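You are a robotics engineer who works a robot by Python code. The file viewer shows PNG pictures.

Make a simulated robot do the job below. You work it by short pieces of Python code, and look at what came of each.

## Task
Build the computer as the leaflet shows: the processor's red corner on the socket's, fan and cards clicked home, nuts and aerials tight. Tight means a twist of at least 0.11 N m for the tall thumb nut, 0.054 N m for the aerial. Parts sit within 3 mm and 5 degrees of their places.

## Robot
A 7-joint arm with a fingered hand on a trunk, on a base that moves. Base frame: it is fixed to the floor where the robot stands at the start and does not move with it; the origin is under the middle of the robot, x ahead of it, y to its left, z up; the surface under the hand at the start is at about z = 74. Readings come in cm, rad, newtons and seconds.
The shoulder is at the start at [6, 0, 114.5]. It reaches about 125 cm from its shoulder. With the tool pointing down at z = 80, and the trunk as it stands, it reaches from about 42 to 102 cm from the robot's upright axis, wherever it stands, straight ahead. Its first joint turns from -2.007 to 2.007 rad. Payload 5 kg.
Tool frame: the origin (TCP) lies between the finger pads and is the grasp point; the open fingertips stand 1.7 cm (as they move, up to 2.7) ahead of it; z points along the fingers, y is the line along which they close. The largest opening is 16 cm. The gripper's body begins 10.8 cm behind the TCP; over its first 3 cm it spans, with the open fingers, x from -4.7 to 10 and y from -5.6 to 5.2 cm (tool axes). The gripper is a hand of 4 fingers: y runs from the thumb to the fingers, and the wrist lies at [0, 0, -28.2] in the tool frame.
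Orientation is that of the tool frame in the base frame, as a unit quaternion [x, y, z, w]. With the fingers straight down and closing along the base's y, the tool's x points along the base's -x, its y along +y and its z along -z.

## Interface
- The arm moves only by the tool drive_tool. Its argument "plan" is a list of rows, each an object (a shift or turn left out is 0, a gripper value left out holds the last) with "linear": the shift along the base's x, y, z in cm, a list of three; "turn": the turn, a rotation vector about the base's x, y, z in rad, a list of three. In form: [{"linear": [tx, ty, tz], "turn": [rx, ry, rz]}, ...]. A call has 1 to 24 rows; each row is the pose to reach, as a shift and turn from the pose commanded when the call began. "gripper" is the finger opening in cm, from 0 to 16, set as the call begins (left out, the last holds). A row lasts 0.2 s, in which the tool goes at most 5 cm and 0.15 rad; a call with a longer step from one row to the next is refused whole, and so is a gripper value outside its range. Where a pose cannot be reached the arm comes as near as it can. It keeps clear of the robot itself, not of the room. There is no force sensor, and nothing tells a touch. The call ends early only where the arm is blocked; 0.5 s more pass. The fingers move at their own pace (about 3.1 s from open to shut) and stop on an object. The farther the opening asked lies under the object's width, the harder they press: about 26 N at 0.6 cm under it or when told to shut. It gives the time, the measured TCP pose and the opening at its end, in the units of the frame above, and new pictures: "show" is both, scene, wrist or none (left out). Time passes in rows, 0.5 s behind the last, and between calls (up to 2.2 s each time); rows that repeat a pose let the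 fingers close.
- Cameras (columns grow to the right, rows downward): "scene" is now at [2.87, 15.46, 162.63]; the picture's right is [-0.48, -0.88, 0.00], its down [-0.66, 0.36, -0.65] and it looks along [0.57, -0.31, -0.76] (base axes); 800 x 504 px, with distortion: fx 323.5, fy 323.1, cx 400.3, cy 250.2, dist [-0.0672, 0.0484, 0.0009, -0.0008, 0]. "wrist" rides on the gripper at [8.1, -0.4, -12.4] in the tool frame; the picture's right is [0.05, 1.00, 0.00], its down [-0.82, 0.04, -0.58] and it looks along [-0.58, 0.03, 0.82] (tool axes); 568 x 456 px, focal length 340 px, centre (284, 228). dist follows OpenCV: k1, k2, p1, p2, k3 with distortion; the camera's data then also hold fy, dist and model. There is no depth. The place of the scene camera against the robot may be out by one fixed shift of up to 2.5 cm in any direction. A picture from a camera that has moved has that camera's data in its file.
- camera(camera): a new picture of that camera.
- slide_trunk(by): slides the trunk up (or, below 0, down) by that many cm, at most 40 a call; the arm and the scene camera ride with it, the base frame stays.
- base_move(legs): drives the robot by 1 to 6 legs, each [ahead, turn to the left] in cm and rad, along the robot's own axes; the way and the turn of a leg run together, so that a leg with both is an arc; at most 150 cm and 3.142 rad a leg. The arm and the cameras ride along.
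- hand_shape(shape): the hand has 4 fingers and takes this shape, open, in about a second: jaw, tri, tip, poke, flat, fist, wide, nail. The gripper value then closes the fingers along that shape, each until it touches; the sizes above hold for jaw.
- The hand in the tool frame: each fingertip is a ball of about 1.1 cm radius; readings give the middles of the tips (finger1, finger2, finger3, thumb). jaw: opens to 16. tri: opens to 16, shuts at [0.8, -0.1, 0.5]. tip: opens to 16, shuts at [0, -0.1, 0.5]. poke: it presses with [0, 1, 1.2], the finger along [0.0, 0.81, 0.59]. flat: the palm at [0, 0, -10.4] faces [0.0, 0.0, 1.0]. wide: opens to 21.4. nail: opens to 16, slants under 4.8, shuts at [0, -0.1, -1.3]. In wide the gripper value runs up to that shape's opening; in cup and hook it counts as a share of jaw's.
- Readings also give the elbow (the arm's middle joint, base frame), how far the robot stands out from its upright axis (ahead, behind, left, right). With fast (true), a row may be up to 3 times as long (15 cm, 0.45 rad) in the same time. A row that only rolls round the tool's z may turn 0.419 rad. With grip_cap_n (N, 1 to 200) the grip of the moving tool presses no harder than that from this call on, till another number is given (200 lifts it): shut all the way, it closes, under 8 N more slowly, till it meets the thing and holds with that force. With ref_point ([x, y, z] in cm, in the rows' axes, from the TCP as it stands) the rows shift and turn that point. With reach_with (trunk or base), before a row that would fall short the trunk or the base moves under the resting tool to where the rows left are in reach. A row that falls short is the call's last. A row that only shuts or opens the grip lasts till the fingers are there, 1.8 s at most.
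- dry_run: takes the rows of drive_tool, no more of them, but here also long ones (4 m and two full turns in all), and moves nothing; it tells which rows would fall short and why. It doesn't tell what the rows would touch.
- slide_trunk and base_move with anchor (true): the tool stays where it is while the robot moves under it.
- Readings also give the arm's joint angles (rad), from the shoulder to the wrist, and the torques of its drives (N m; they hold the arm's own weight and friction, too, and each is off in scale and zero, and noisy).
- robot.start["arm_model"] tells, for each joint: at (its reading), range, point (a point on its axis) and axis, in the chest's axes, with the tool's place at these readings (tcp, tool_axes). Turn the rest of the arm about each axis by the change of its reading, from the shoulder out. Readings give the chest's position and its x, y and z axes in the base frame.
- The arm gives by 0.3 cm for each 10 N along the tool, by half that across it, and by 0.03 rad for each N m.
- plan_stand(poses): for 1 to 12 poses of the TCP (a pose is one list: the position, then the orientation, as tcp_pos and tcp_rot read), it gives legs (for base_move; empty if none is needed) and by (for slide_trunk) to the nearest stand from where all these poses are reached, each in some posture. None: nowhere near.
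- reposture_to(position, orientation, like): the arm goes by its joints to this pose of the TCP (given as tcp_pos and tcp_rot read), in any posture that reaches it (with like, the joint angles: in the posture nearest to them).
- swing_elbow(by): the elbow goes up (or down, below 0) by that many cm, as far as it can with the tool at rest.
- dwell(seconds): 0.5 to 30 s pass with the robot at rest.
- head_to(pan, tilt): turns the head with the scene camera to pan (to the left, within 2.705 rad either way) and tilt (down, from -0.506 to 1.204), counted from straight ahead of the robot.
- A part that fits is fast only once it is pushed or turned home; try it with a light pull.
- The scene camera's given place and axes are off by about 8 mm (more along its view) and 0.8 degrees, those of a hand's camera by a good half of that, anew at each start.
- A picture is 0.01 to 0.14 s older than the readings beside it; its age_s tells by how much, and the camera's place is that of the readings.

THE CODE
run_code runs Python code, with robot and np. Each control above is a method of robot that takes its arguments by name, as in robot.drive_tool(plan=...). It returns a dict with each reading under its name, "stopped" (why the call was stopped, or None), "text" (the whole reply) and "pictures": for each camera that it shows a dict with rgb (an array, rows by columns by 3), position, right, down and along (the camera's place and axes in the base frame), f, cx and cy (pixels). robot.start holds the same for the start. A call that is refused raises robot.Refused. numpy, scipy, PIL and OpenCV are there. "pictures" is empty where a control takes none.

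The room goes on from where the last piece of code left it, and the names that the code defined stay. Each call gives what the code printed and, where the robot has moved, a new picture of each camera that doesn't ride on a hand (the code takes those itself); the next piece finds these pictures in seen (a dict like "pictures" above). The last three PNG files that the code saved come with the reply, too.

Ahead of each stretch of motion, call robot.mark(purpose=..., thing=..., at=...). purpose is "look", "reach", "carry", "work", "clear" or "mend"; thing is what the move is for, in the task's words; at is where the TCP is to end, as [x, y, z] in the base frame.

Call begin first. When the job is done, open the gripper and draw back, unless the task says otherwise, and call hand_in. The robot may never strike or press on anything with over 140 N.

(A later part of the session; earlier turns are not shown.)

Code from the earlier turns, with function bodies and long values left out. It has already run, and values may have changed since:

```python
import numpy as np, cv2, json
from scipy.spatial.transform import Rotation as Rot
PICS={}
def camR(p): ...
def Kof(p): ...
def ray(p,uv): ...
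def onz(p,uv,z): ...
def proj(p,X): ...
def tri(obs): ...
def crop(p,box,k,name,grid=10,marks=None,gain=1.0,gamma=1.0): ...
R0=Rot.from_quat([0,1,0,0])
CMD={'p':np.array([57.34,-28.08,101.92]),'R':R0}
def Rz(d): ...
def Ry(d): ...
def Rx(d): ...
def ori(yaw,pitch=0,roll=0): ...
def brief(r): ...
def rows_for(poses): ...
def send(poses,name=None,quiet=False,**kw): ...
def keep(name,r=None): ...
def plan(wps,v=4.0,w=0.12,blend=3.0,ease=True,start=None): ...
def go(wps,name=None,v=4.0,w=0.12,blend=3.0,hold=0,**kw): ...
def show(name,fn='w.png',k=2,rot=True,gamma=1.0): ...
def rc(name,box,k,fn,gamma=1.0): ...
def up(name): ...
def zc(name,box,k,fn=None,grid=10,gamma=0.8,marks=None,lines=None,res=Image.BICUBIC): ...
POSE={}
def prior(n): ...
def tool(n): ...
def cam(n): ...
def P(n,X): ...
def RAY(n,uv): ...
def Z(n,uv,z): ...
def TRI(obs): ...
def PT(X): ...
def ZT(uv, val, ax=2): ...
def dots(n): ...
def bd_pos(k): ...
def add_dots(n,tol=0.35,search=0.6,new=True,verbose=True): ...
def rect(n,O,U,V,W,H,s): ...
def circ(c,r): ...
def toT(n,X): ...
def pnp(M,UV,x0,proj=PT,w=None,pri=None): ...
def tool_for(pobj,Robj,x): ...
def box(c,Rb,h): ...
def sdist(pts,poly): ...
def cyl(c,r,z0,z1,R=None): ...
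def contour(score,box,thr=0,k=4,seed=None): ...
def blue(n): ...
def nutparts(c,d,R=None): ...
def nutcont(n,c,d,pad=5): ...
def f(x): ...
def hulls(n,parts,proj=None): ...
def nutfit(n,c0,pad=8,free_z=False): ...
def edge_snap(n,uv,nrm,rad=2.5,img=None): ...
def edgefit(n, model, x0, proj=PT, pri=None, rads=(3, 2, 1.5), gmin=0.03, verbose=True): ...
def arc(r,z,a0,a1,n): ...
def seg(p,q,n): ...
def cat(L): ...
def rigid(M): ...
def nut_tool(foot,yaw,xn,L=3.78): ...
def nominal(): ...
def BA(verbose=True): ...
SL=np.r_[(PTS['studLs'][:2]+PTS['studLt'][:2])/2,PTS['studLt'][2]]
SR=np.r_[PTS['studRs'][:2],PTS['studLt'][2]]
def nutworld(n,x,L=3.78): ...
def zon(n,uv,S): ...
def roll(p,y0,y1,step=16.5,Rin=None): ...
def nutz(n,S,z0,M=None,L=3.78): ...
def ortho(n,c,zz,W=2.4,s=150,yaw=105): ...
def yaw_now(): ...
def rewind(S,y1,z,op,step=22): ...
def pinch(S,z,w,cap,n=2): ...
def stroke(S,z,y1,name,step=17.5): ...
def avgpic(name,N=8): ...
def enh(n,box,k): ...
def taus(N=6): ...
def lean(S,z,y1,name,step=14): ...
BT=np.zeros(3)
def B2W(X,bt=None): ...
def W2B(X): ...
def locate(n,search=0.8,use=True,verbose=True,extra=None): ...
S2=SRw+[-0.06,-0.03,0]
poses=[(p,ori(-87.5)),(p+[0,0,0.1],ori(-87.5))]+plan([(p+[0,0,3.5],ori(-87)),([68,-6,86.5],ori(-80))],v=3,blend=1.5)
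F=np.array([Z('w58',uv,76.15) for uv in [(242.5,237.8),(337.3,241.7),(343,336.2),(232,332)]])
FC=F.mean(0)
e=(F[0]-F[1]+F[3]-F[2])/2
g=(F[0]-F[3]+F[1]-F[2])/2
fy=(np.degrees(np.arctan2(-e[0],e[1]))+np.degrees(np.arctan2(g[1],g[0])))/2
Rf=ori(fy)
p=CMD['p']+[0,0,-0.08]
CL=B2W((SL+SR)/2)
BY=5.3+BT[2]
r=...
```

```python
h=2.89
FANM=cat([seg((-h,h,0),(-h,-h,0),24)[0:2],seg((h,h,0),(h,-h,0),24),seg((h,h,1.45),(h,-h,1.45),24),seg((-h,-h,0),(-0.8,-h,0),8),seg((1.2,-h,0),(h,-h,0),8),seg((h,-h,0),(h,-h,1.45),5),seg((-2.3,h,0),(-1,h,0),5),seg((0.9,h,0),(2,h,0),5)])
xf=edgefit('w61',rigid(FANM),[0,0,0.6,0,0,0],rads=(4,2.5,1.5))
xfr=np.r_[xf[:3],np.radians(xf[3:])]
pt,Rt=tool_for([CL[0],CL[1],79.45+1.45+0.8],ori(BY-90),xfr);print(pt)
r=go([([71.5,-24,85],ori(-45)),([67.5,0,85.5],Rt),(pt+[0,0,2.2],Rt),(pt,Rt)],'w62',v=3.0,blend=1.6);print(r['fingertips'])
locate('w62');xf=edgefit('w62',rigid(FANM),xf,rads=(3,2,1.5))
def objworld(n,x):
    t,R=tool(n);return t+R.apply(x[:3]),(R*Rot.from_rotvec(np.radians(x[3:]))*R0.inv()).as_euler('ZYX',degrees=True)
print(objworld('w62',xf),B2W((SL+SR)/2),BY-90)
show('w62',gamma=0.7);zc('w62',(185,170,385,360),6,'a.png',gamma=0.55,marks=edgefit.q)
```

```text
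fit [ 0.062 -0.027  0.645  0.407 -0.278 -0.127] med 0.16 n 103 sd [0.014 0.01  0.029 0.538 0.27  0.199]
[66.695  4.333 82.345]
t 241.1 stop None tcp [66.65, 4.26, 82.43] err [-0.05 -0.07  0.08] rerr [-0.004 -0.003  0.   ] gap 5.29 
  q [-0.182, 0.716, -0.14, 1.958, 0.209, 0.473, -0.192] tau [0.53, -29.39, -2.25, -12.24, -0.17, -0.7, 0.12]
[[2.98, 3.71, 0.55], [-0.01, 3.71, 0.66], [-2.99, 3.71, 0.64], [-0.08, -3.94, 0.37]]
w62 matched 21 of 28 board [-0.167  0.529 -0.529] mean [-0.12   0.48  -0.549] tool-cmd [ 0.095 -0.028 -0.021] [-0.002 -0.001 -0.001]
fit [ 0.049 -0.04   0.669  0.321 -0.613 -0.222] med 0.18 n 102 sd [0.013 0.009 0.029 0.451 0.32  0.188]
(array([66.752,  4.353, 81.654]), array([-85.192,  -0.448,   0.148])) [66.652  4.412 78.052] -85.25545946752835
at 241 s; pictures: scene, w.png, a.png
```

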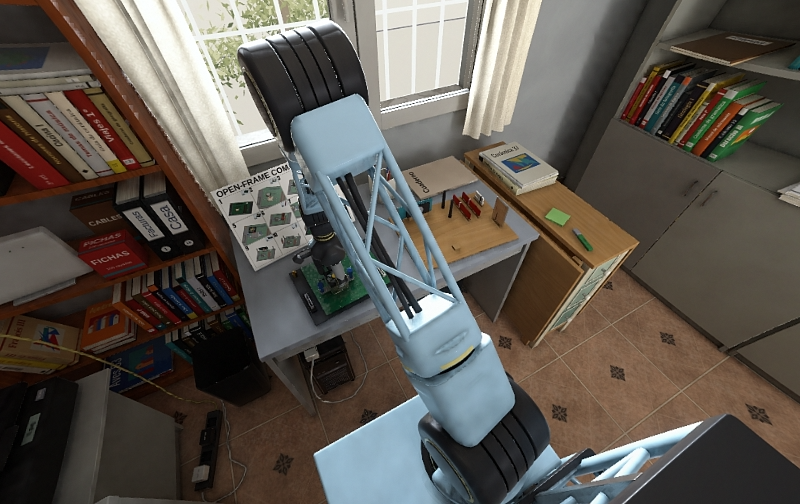

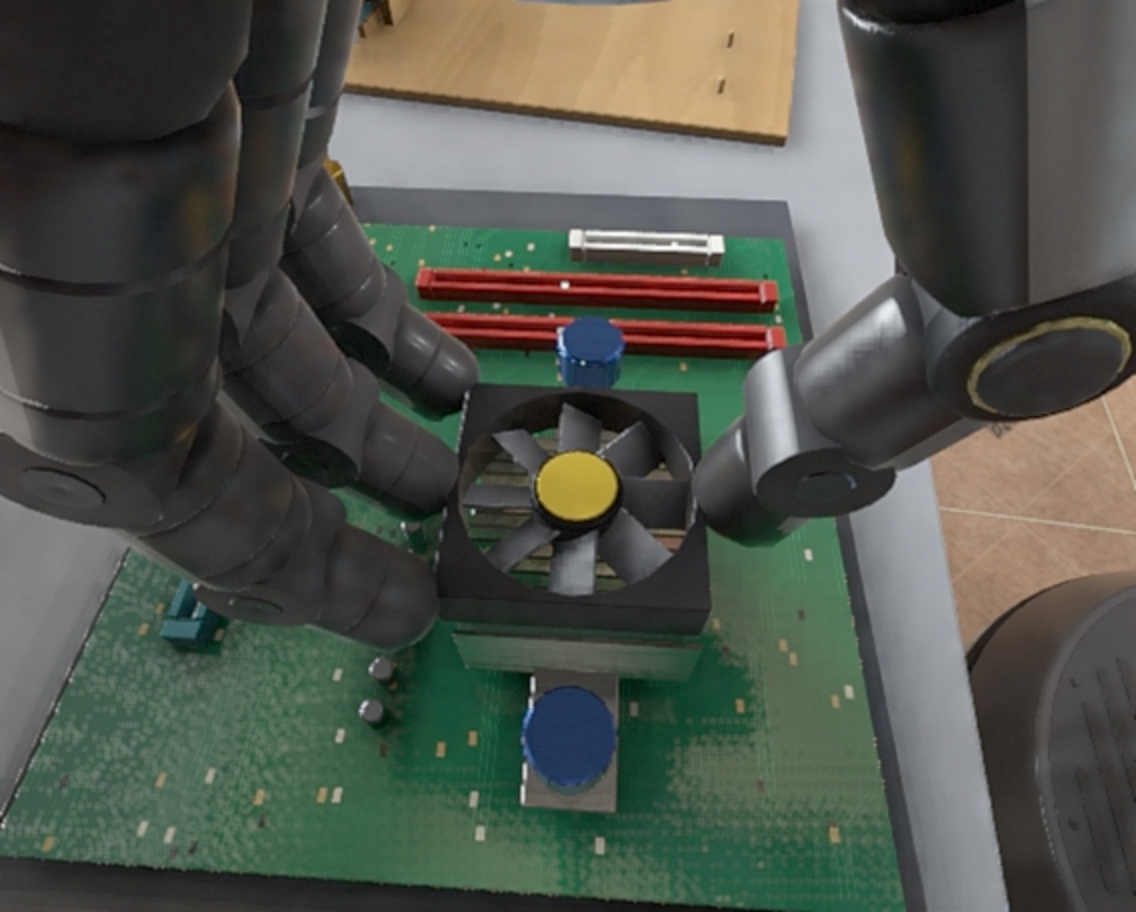

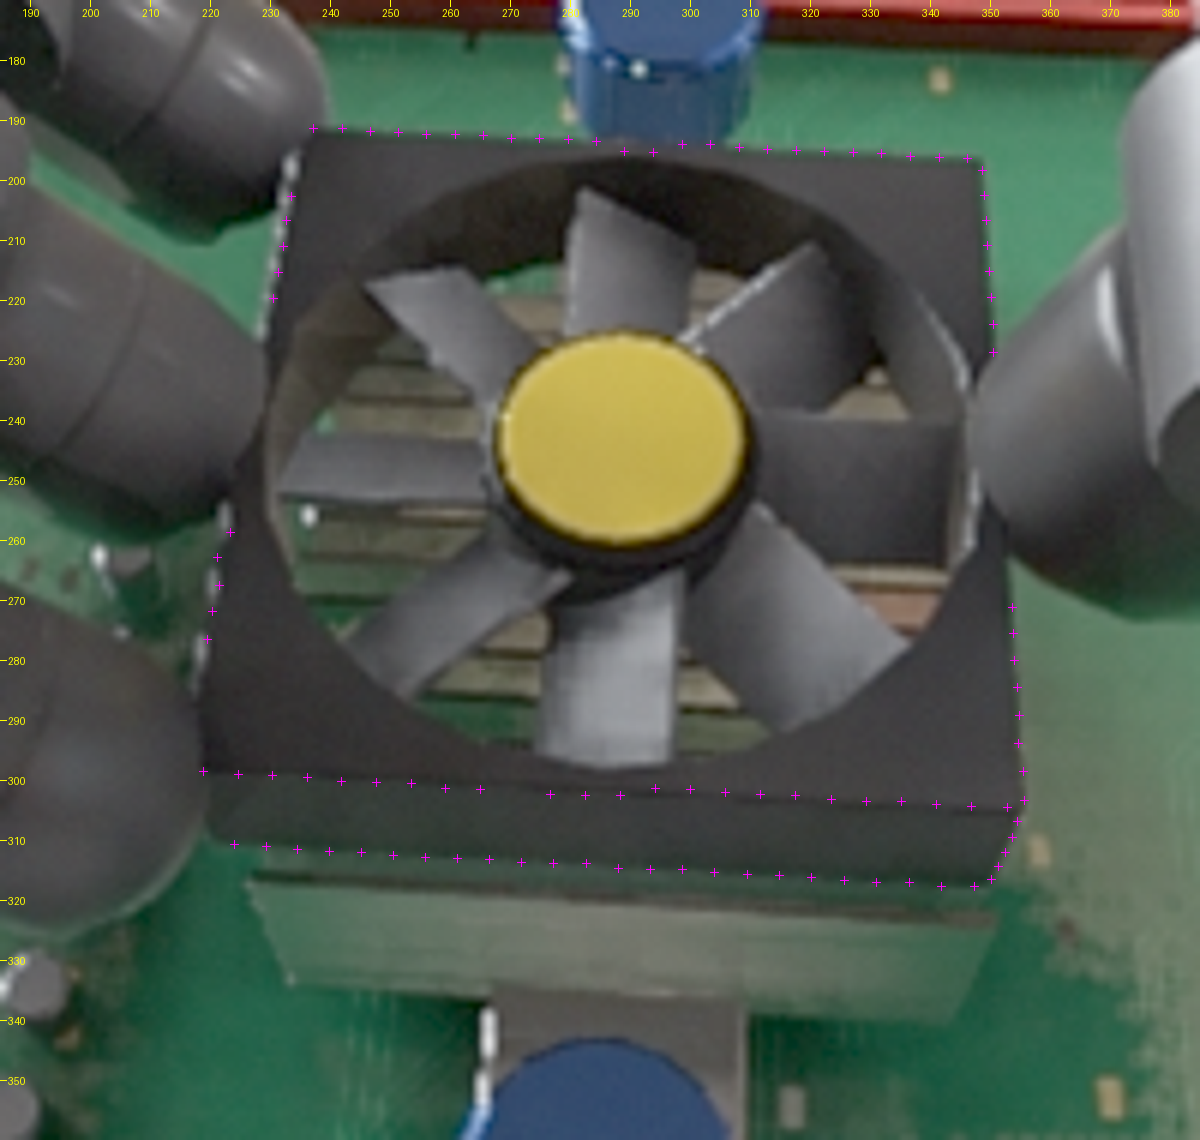

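```python
a_,b_=Z('w62',(226.3,316.3),79.45),Z('w62',(351.3,322.7),79.45);print(a_,b_,np.linalg.norm(a_-b_),(a_+b_)/2-Rz(BY).apply([0,2.86,0]))
p=CMD['p']+[-0.09,0.05,0]
robot.mark(purpose='work',thing='fan',at=[66.65,4.4,81.4])
r=send([(p+[0,0,-d],Rt) for d in (0.2,0.5,0.8,1.0)],'w63');print(r['fingertips'])
locate('w63');xf2=edgefit('w63',rigid(FANM),xf,rads=(3,2,1.5));print(objworld('w63',xf2))
zc('w63',(185,170,385,360),6,'a.png',gamma=0.55)
```

```text
[69.283  7.438 79.45 ] [63.465  6.93  79.45 ] 5.839647996262131 [66.611  4.334 79.45 ]
t 242.2 stop None tcp [66.58, 4.29, 81.47] err [-0.03 -0.09  0.12] rerr [-0.002 -0.002  0.   ] gap 5.28 
  q [-0.178, 0.73, -0.136, 1.96, 0.211, 0.459, -0.194] tau [-0.48, -28.14, -0.68, -12.6, -0.03, -1.05, 0.14]
[[2.98, 3.71, 0.55], [-0.01, 3.71, 0.66], [-2.99, 3.71, 0.64], [-0.08, -3.94, 0.37]]
w63 matched 20 of 23 board [-0.144  0.547 -0.531] mean [-0.125  0.493 -0.545] tool-cmd [ 0.038 -0.053  0.16 ] [-0.001 -0.001 -0.001]
fit [ 0.039 -0.055  0.64   0.458 -1.027 -0.229] med 0.2 n 103 sd [0.017 0.012 0.04  0.466 0.413 0.208]
(array([66.59 ,  4.366, 80.864]), array([-85.189,  -0.824,   0.007]))
at 242 s; pictures: scene, a.png
```

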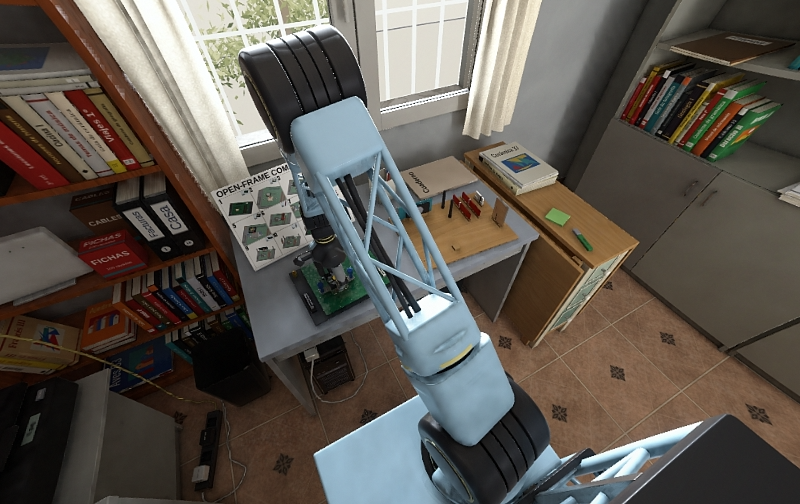

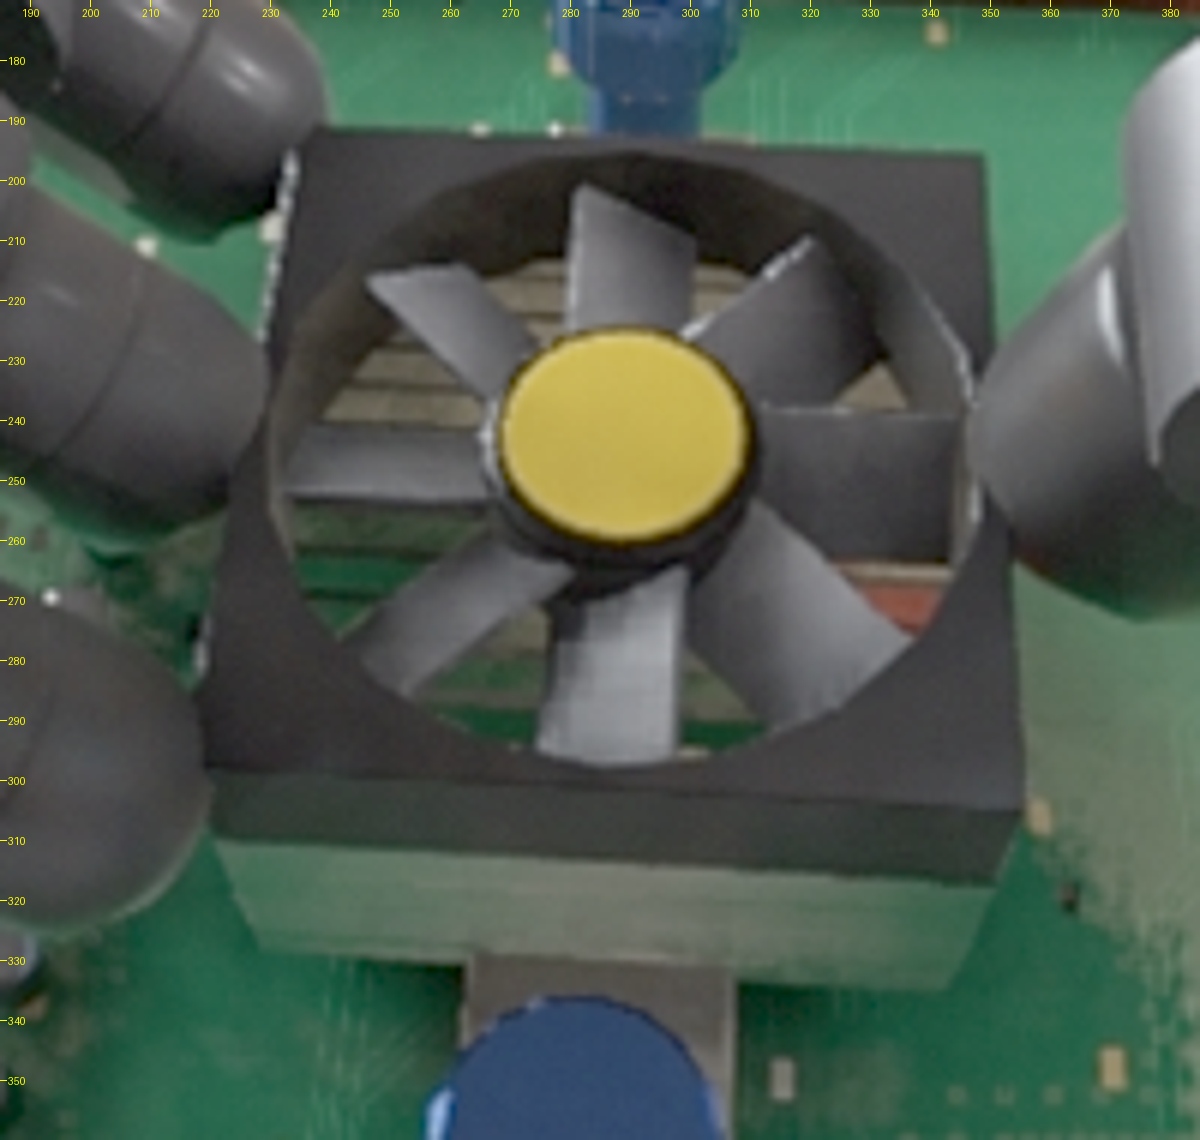

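```python
p=CMD['p'].copy()
r=send([(p+[0,0,-d],Rt) for d in (0,0.25,0.5,0.75,0.9)],'w64',gripper=4.4,grip_cap_n=26);print(r['fingertips'])
locate('w64');xf2=edgefit('w64',rigid(FANM),xf2,rads=(6,4,2,1.5));print(objworld('w64',xf2))
zc('w64',(185,170,385,360),6,'a.png',gamma=0.55,marks=edgefit.q)
```

```text
t 243.5 stop None tcp [66.7, 4.3, 81.33] err [ 0.09 -0.08  0.88] rerr [-0.004 -0.003  0.   ] gap 5.28 
  q [-0.176, 0.733, -0.134, 1.958, 0.211, 0.457, -0.194] tau [-1.07, -21.25, 1.25, -10.32, 0.08, -1.6, 0.16]
[[3.04, 3.58, 0.51], [0.0, 3.58, 0.66], [-3.04, 3.61, 0.57], [-0.08, -3.94, 0.37]]
w64 matched 21 of 23 board [-0.085  0.543 -0.535] mean [-0.118  0.502 -0.543] tool-cmd [ 0.062 -0.069  0.904] [-0.002 -0.002 -0.001]
fit [ 0.085 -0.048  0.381  0.78   0.729 -0.01 ] med 0.18 n 102 sd [0.013 0.008 0.027 0.417 0.265 0.184]
(array([66.615,  4.396, 80.968]), array([-85.408,   0.901,  -0.295]))
at 244 s; pictures: scene, a.png
```

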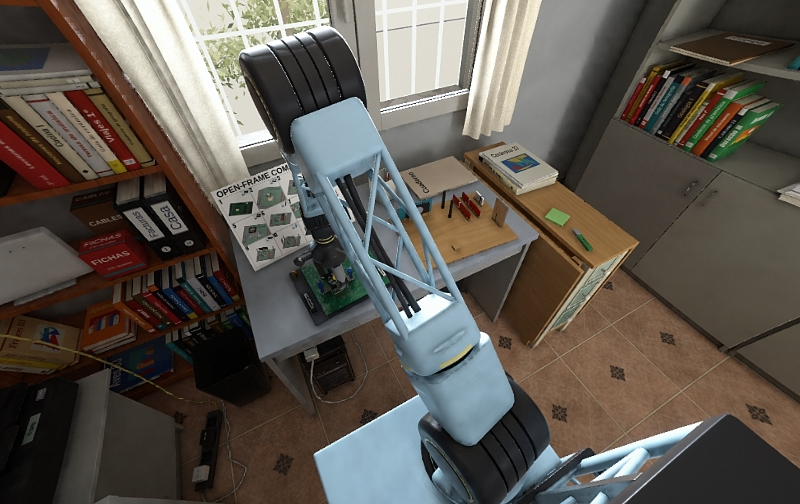

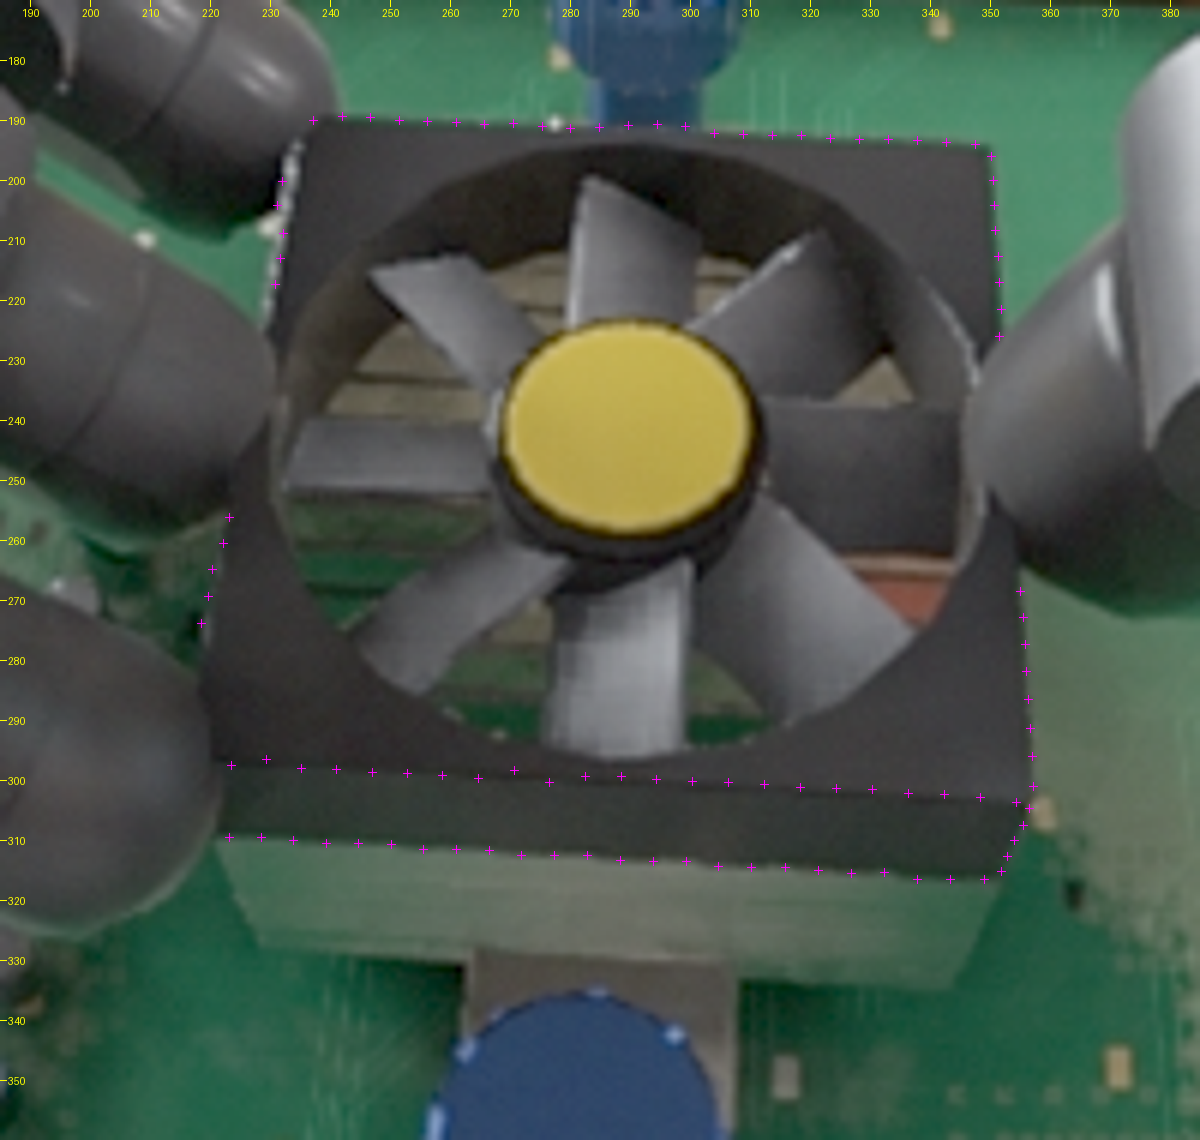

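```python
p=np.r_[CMD['p'][:2],0]
r=send([(p+[0,0,z],Rt) for z in (81.0,81.5,81.8)],'w65');print(r['fingertips'])
locate('w65');xf2=edgefit('w65',rigid(FANM),xf,rads=(4,2,1.5));print(objworld('w65',xf2))
zc('w65',(185,170,385,360),6,'a.png',gamma=0.55)
```

```text
t 244.6 stop None tcp [66.64, 4.38, 81.86] err [ 0.03 -0.    0.06] rerr [-0.004 -0.003  0.   ] gap 5.24 
  q [-0.18, 0.723, -0.136, 1.96, 0.209, 0.464, -0.192] tau [0.63, -29.29, -2.21, -12.08, -0.17, -0.69, 0.12]
[[3.04, 3.58, 0.51], [0.03, 3.72, 0.66], [-3.04, 3.61, 0.57], [-0.08, -3.94, 0.37]]
w65 matched 21 of 27 board [-0.121  0.49  -0.539] mean [-0.119  0.5   -0.543] tool-cmd [0.127 0.071 0.06 ] [-0.001 -0.002  0.   ]
fit [ 0.081 -0.047  0.551  0.388 -0.429 -0.239] med 0.25 n 102 sd [0.014 0.009 0.028 0.45  0.324 0.202]
(array([66.683,  4.533, 81.309]), array([-85.143,  -0.231,   0.123]))
at 245 s; pictures: scene, a.png
```

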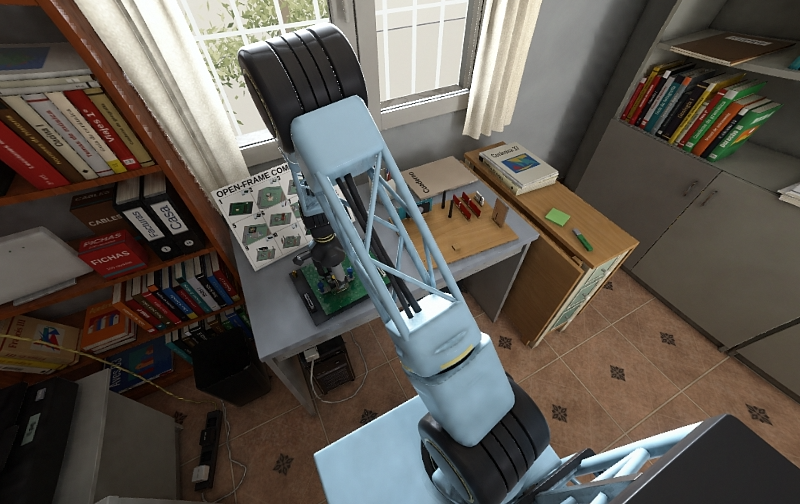

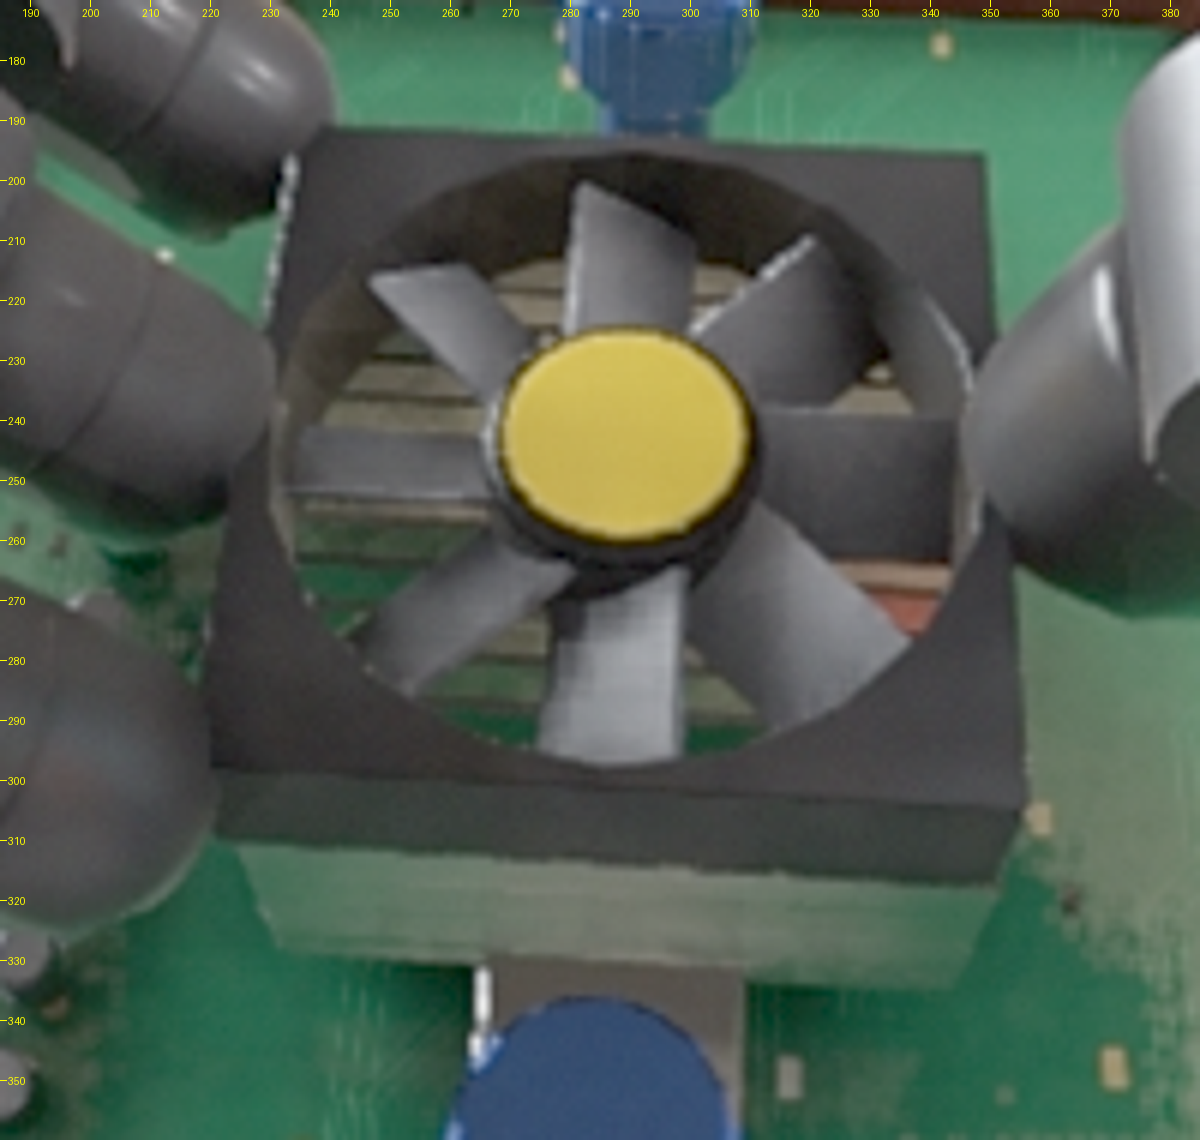

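```python
zc('w21',(220,235,360,365),8,'a.png',gamma=0.8)
zc('w55',(105,260,325,456),6,'b.png',gamma=0.8)
zc('w49',(115,245,300,435),6,'c.png',gamma=0.8)
```

```text
at 245 s; pictures: a.png, b.png, c.png
```

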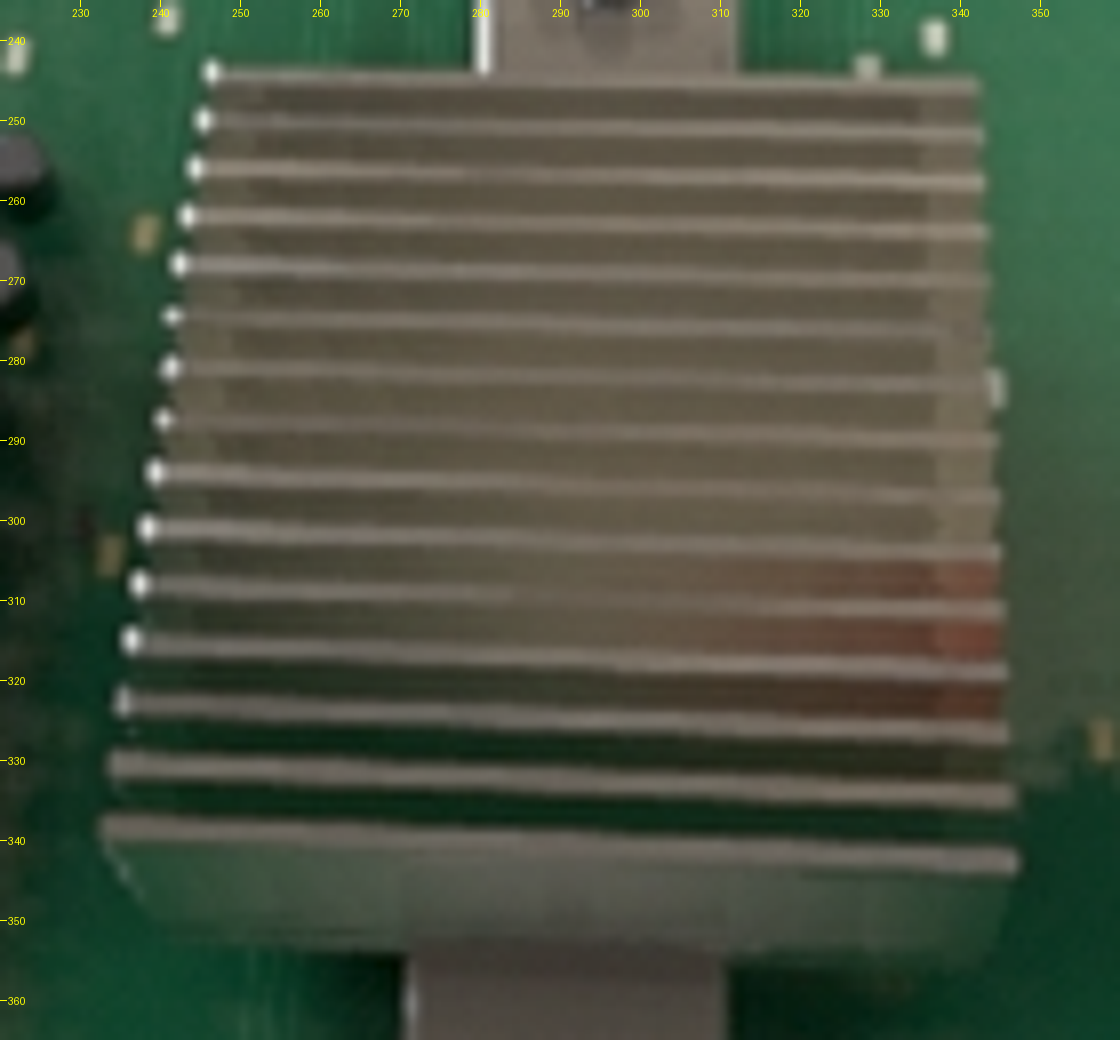

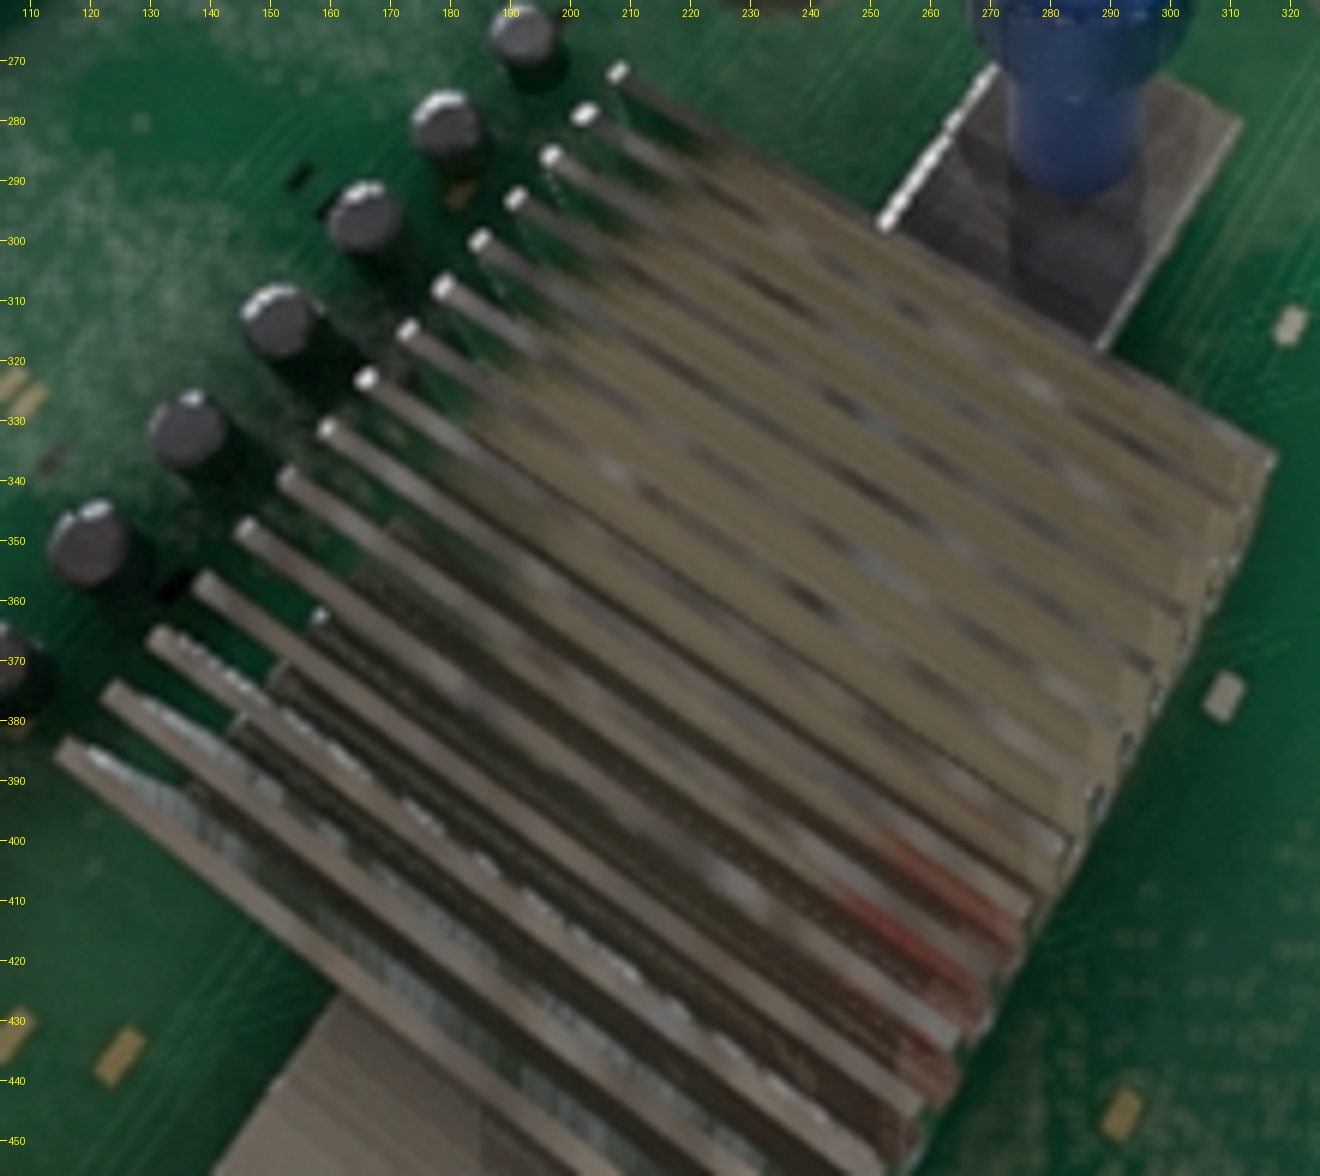

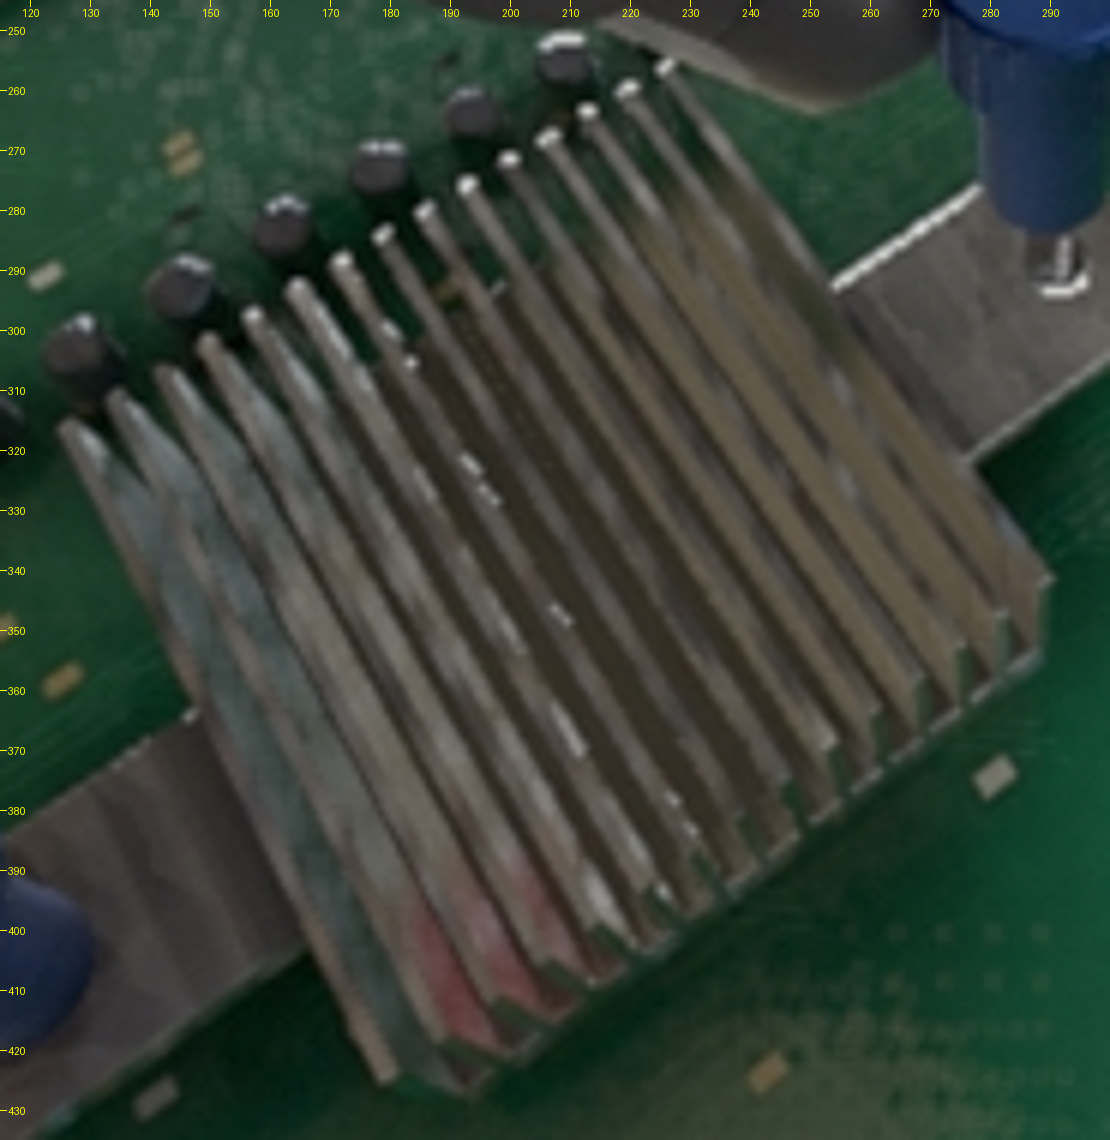

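```python
def toB(n):
    # register picture n under n+'b' with its pose in the board's frame
    if n+'b' in POSE: return n+'b'
    if int(n[1:3])<55 or n in ['w520','w521','w522','w523']: POSE[n+'b']=POSE[n]
    else:
        locate(n,use=False,verbose=False);t,R=POSE[n];POSE[n+'b']=(W2B(t),Rz(-BT[2])*R)
    PICS[n+'b']=PICS[n];return n+'b'
def TB(o):
    X,e=TRI({toB(n):uv for n,uv in o.items()});return X,e
c1=TB({'w21':(245.8,243.9),'w55':(207.7,271.6),'w49':(225.8,255.7)})
c2=TB({'w21':(342.5,245.8),'w55':(317.5,337),'w49':(290.3,341.8)})
c3=TB({'w21':(347.5,342.6),'w49':(179.6,425)})
c4=TB({'w21':(232.4,338.3),'w55':(115.2,384.6),'w49':(125.7,315.6)})
for c in (c1,c2,c3,c4): print(c)
CT=np.mean([c[0] for c in (c1,c2,c3,c4)],0);print(CT,B2W(CT),(SL+SR)/2)
d=c1[0]-c2[0]+c4[0]-c3[0];e=c4[0]-c1[0]+c3[0]-c2[0];print(np.degrees(np.arctan2(d[1],d[0])),np.degrees(np.arctan2(-e[0],e[1])),np.linalg.norm(d)/2,np.linalg.norm(e)/2)
```

```text
(array([69.894,  1.244, 79.352]), array([0.163, 0.554, 0.299]))
(array([64.035,  0.728, 79.33 ]), array([0.068, 0.354, 0.296]))
(array([63.51 ,  6.479, 79.527]), array([0.453, 0.599]))
(array([69.365,  6.987, 79.397]), array([0.636, 0.754, 0.379]))
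[66.701  3.86  79.402] [66.619  4.391 79.402] [66.735  3.9   78.052]
4.998210686594393 5.237462695040268 5.8795346216884985 5.772301075302365
at 245 s; pictures: none, as the robot has not moved
```

```python
robot.mark(purpose='work',thing='fan',at=[66.62,4.4,81.3])
p=np.r_[CMD['p'][:2]+[0.0,-0.06],0]
r=send([(p+[0,0,z],Rt) for z in (82.3,82.8,82.8,82.3,81.8,81.4,81.0,80.6,80.2,79.8,79.7)],'w66');print(r['fingertips'])
locate('w66');xf2=edgefit('w66',rigid(FANM),xf2,rads=(8,5,2,1.5));print(objworld('w66',xf2))
zc('w66',(185,170,385,360),6,'a.png',gamma=0.55,marks=edgefit.q)
```

```text
t 247.0 stop None tcp [66.69, 4.25, 81.26] err [ 0.08 -0.07  1.56] rerr [-0.002 -0.004 -0.001] gap 5.4 
  q [-0.185, 0.737, -0.145, 1.957, 0.232, 0.452, -0.211] tau [-0.68, -13.47, 2.46, -5.89, 0.11, -1.67, 0.11]
[[3.04, 3.58, 0.51], [0.06, 3.59, 0.56], [-3.01, 3.43, 0.64], [-0.03, -3.93, 0.24]]
w66 matched 20 of 25 board [-0.14   0.507 -0.503] mean [-0.121  0.501 -0.538] tool-cmd [ 0.112 -0.006  1.495] [-0.001 -0.005 -0.002]
fit [ 0.092 -0.101  0.2    0.864  0.798 -0.101] med 0.15 n 100 sd [0.013 0.008 0.025 0.391 0.237 0.174]
(array([66.612,  4.401, 80.994]), array([-85.373,   1.008,  -0.196]))
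at 247 s; pictures: scene, a.png
```

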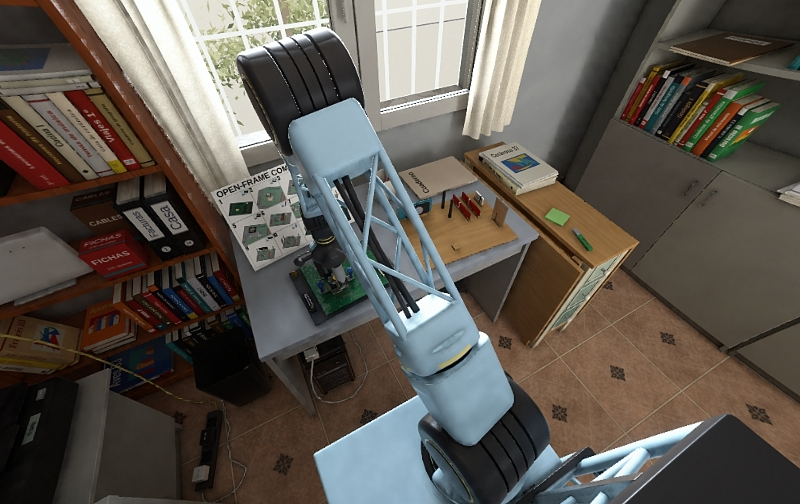

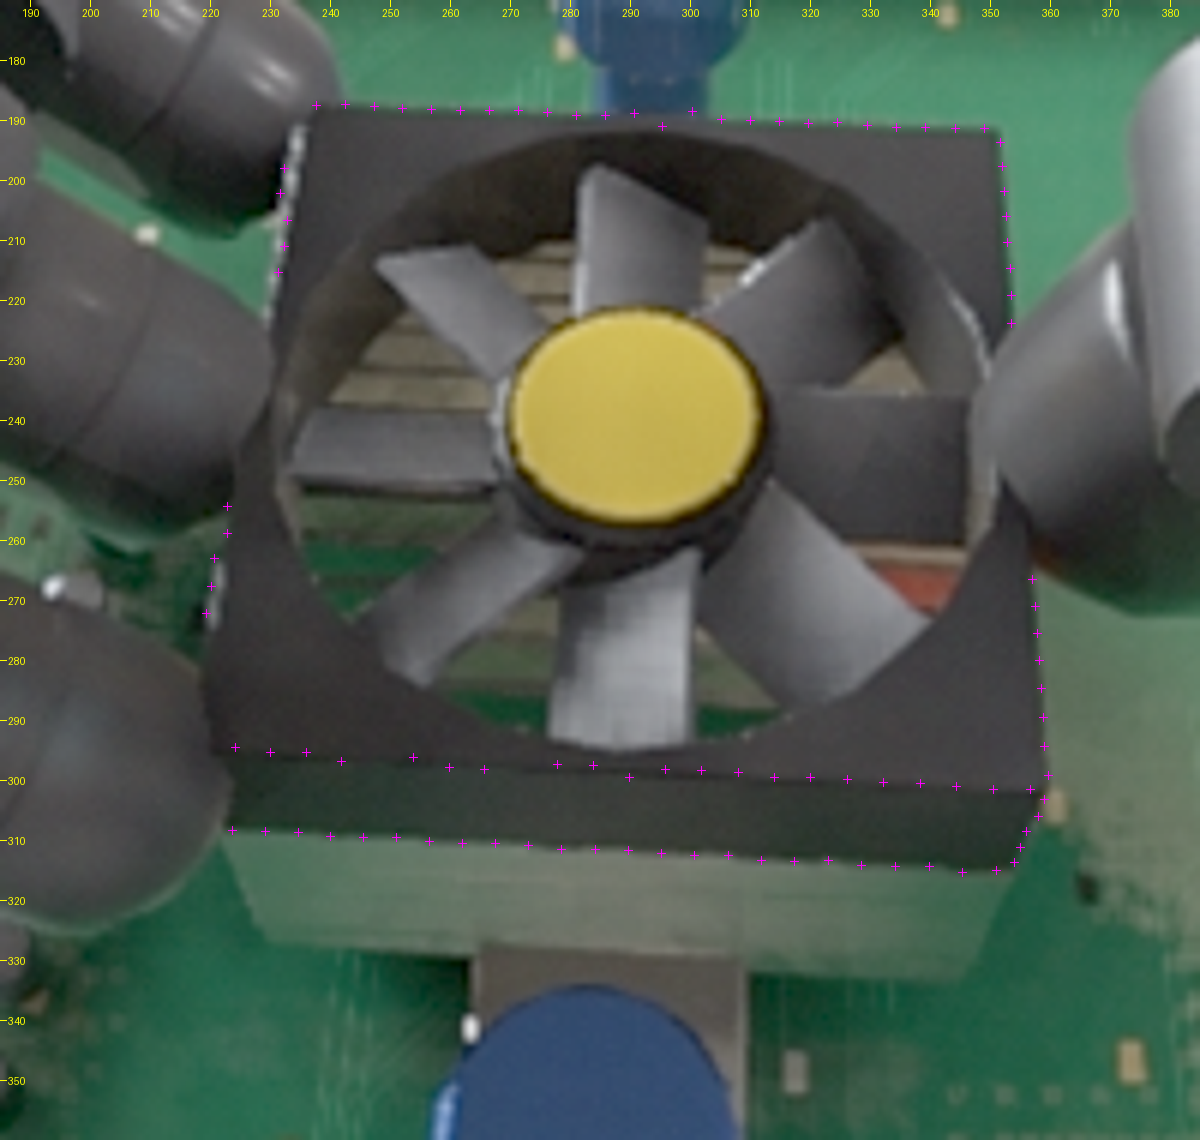

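```python
r=send([(p+[0,0,z],Rt) for z in (80.4,81.0,81.15)],quiet=True)
r=send([(p+[0,0,z],Rt) for z in (81.15,81.2,81.35,81.55,81.75)],'w67',grip_cap_n=3);print(r['fingertips'])
locate('w67');xf2=edgefit('w67',rigid(FANM),xf,rads=(8,5,2,1.5));print(objworld('w67',xf2))
zc('w67',(185,170,385,360),6,'a.png',gamma=0.55)
```

```text
t 249.2 stop None tcp [66.7, 4.24, 81.62] err [ 0.09 -0.08 -0.13] rerr [-0.002 -0.002  0.   ] gap 5.44 
  q [-0.187, 0.726, -0.147, 1.96, 0.229, 0.461, -0.208] tau [-1.05, -31.89, -1.17, -13.6, -0.07, -0.62, 0.16]
[[2.91, 3.68, 0.61], [-0.02, 3.68, 0.69], [-3.0, 3.61, 0.65], [-0.06, -4.05, 0.4]]
w67 matched 20 of 24 board [-0.102  0.452 -0.523] mean [-0.119  0.495 -0.536] tool-cmd [ 0.097  0.05  -0.168] [-0.001 -0.002 -0.001]
fit [ 0.028 -0.095  0.588  0.833  0.879  0.113] med 0.16 n 101 sd [0.014 0.009 0.029 0.414 0.252 0.184]
(array([66.61 ,  4.396, 80.994]), array([-85.533,   1.084,  -0.346]))
at 249 s; pictures: scene, a.png
```

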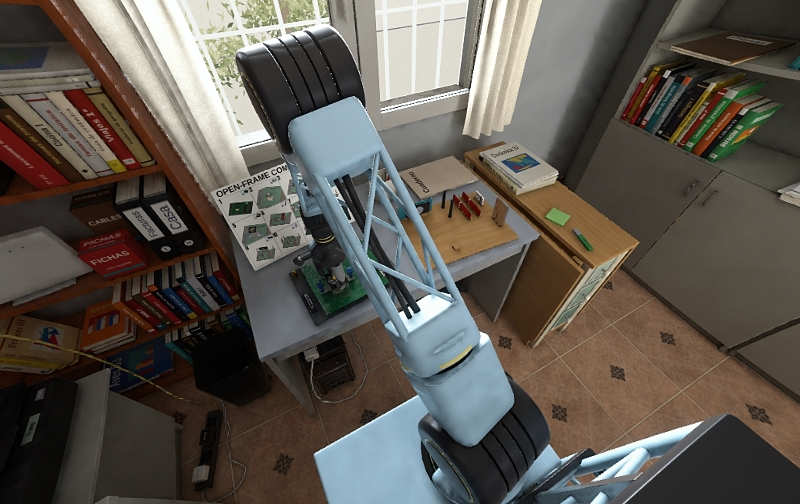

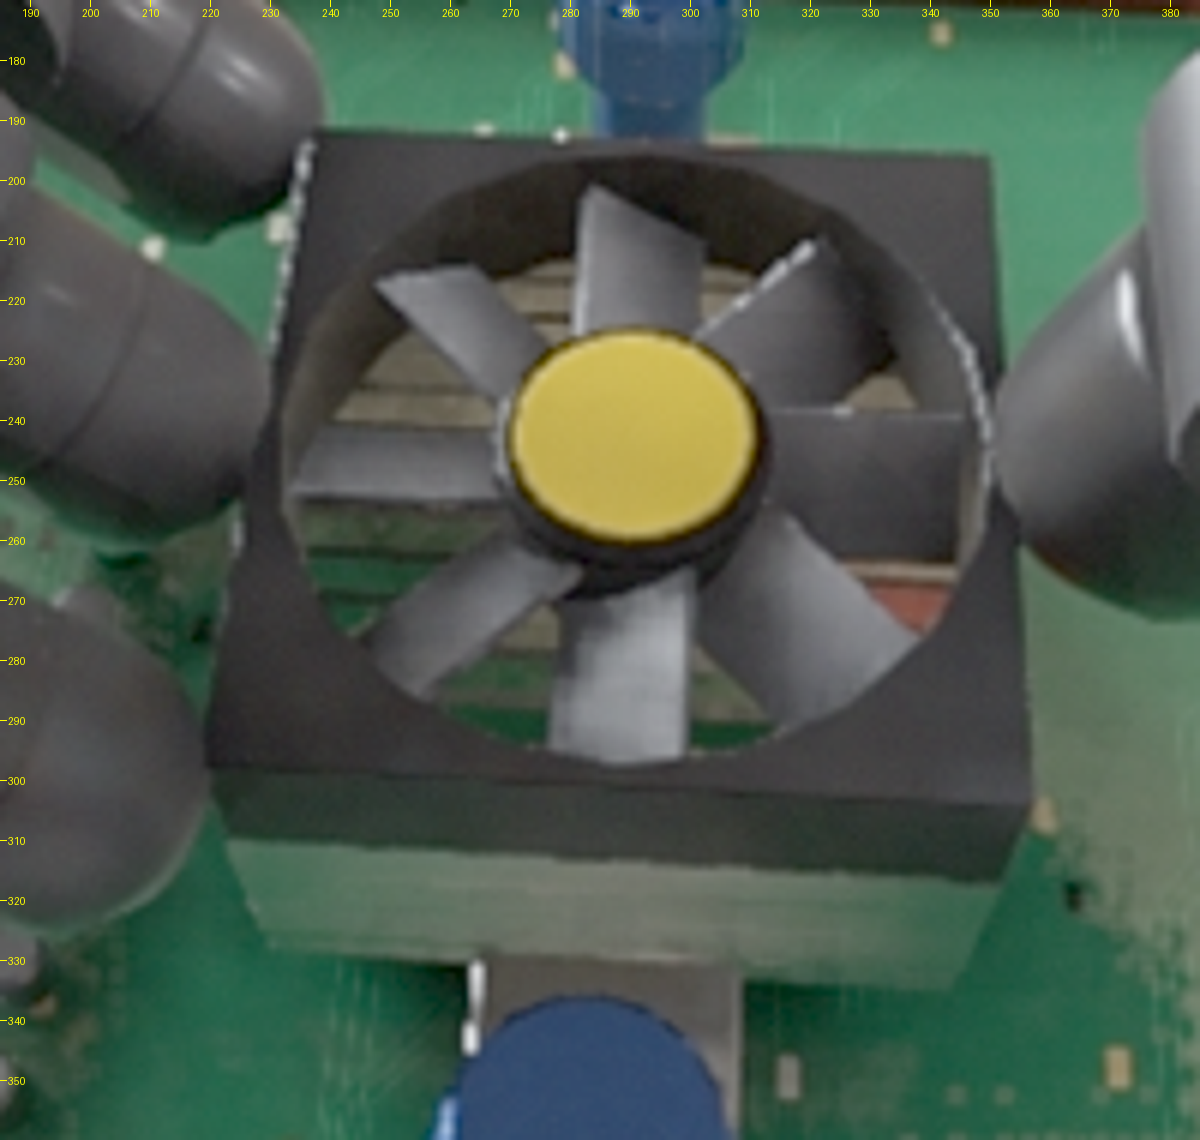

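```python
for nm,uv,x in [('f2 pip',(120,169),1.2),('f2 dip',(197.5,236.5),1.15),('t dip',(368.5,242.5),1.3),('t pip',(479,189),1.45)]: print(nm,ZT(uv,x,0))
zc('w51',(130,330,480,456),4,'a.png',gamma=0.7)
zc('w21',(205,125,400,205),7,'b.png',gamma=0.7)
zc('w3',(325,130,450,260),9,'c.png',gamma=0.6)
```

```text
f2 pip [ 1.2    5.24  -4.931]
f2 dip [ 1.15   3.599 -1.173]
t dip [ 1.3   -3.104 -1.643]
t pip [ 1.45  -5.586 -5.091]
at 249 s; pictures: a.png, b.png, c.png
```

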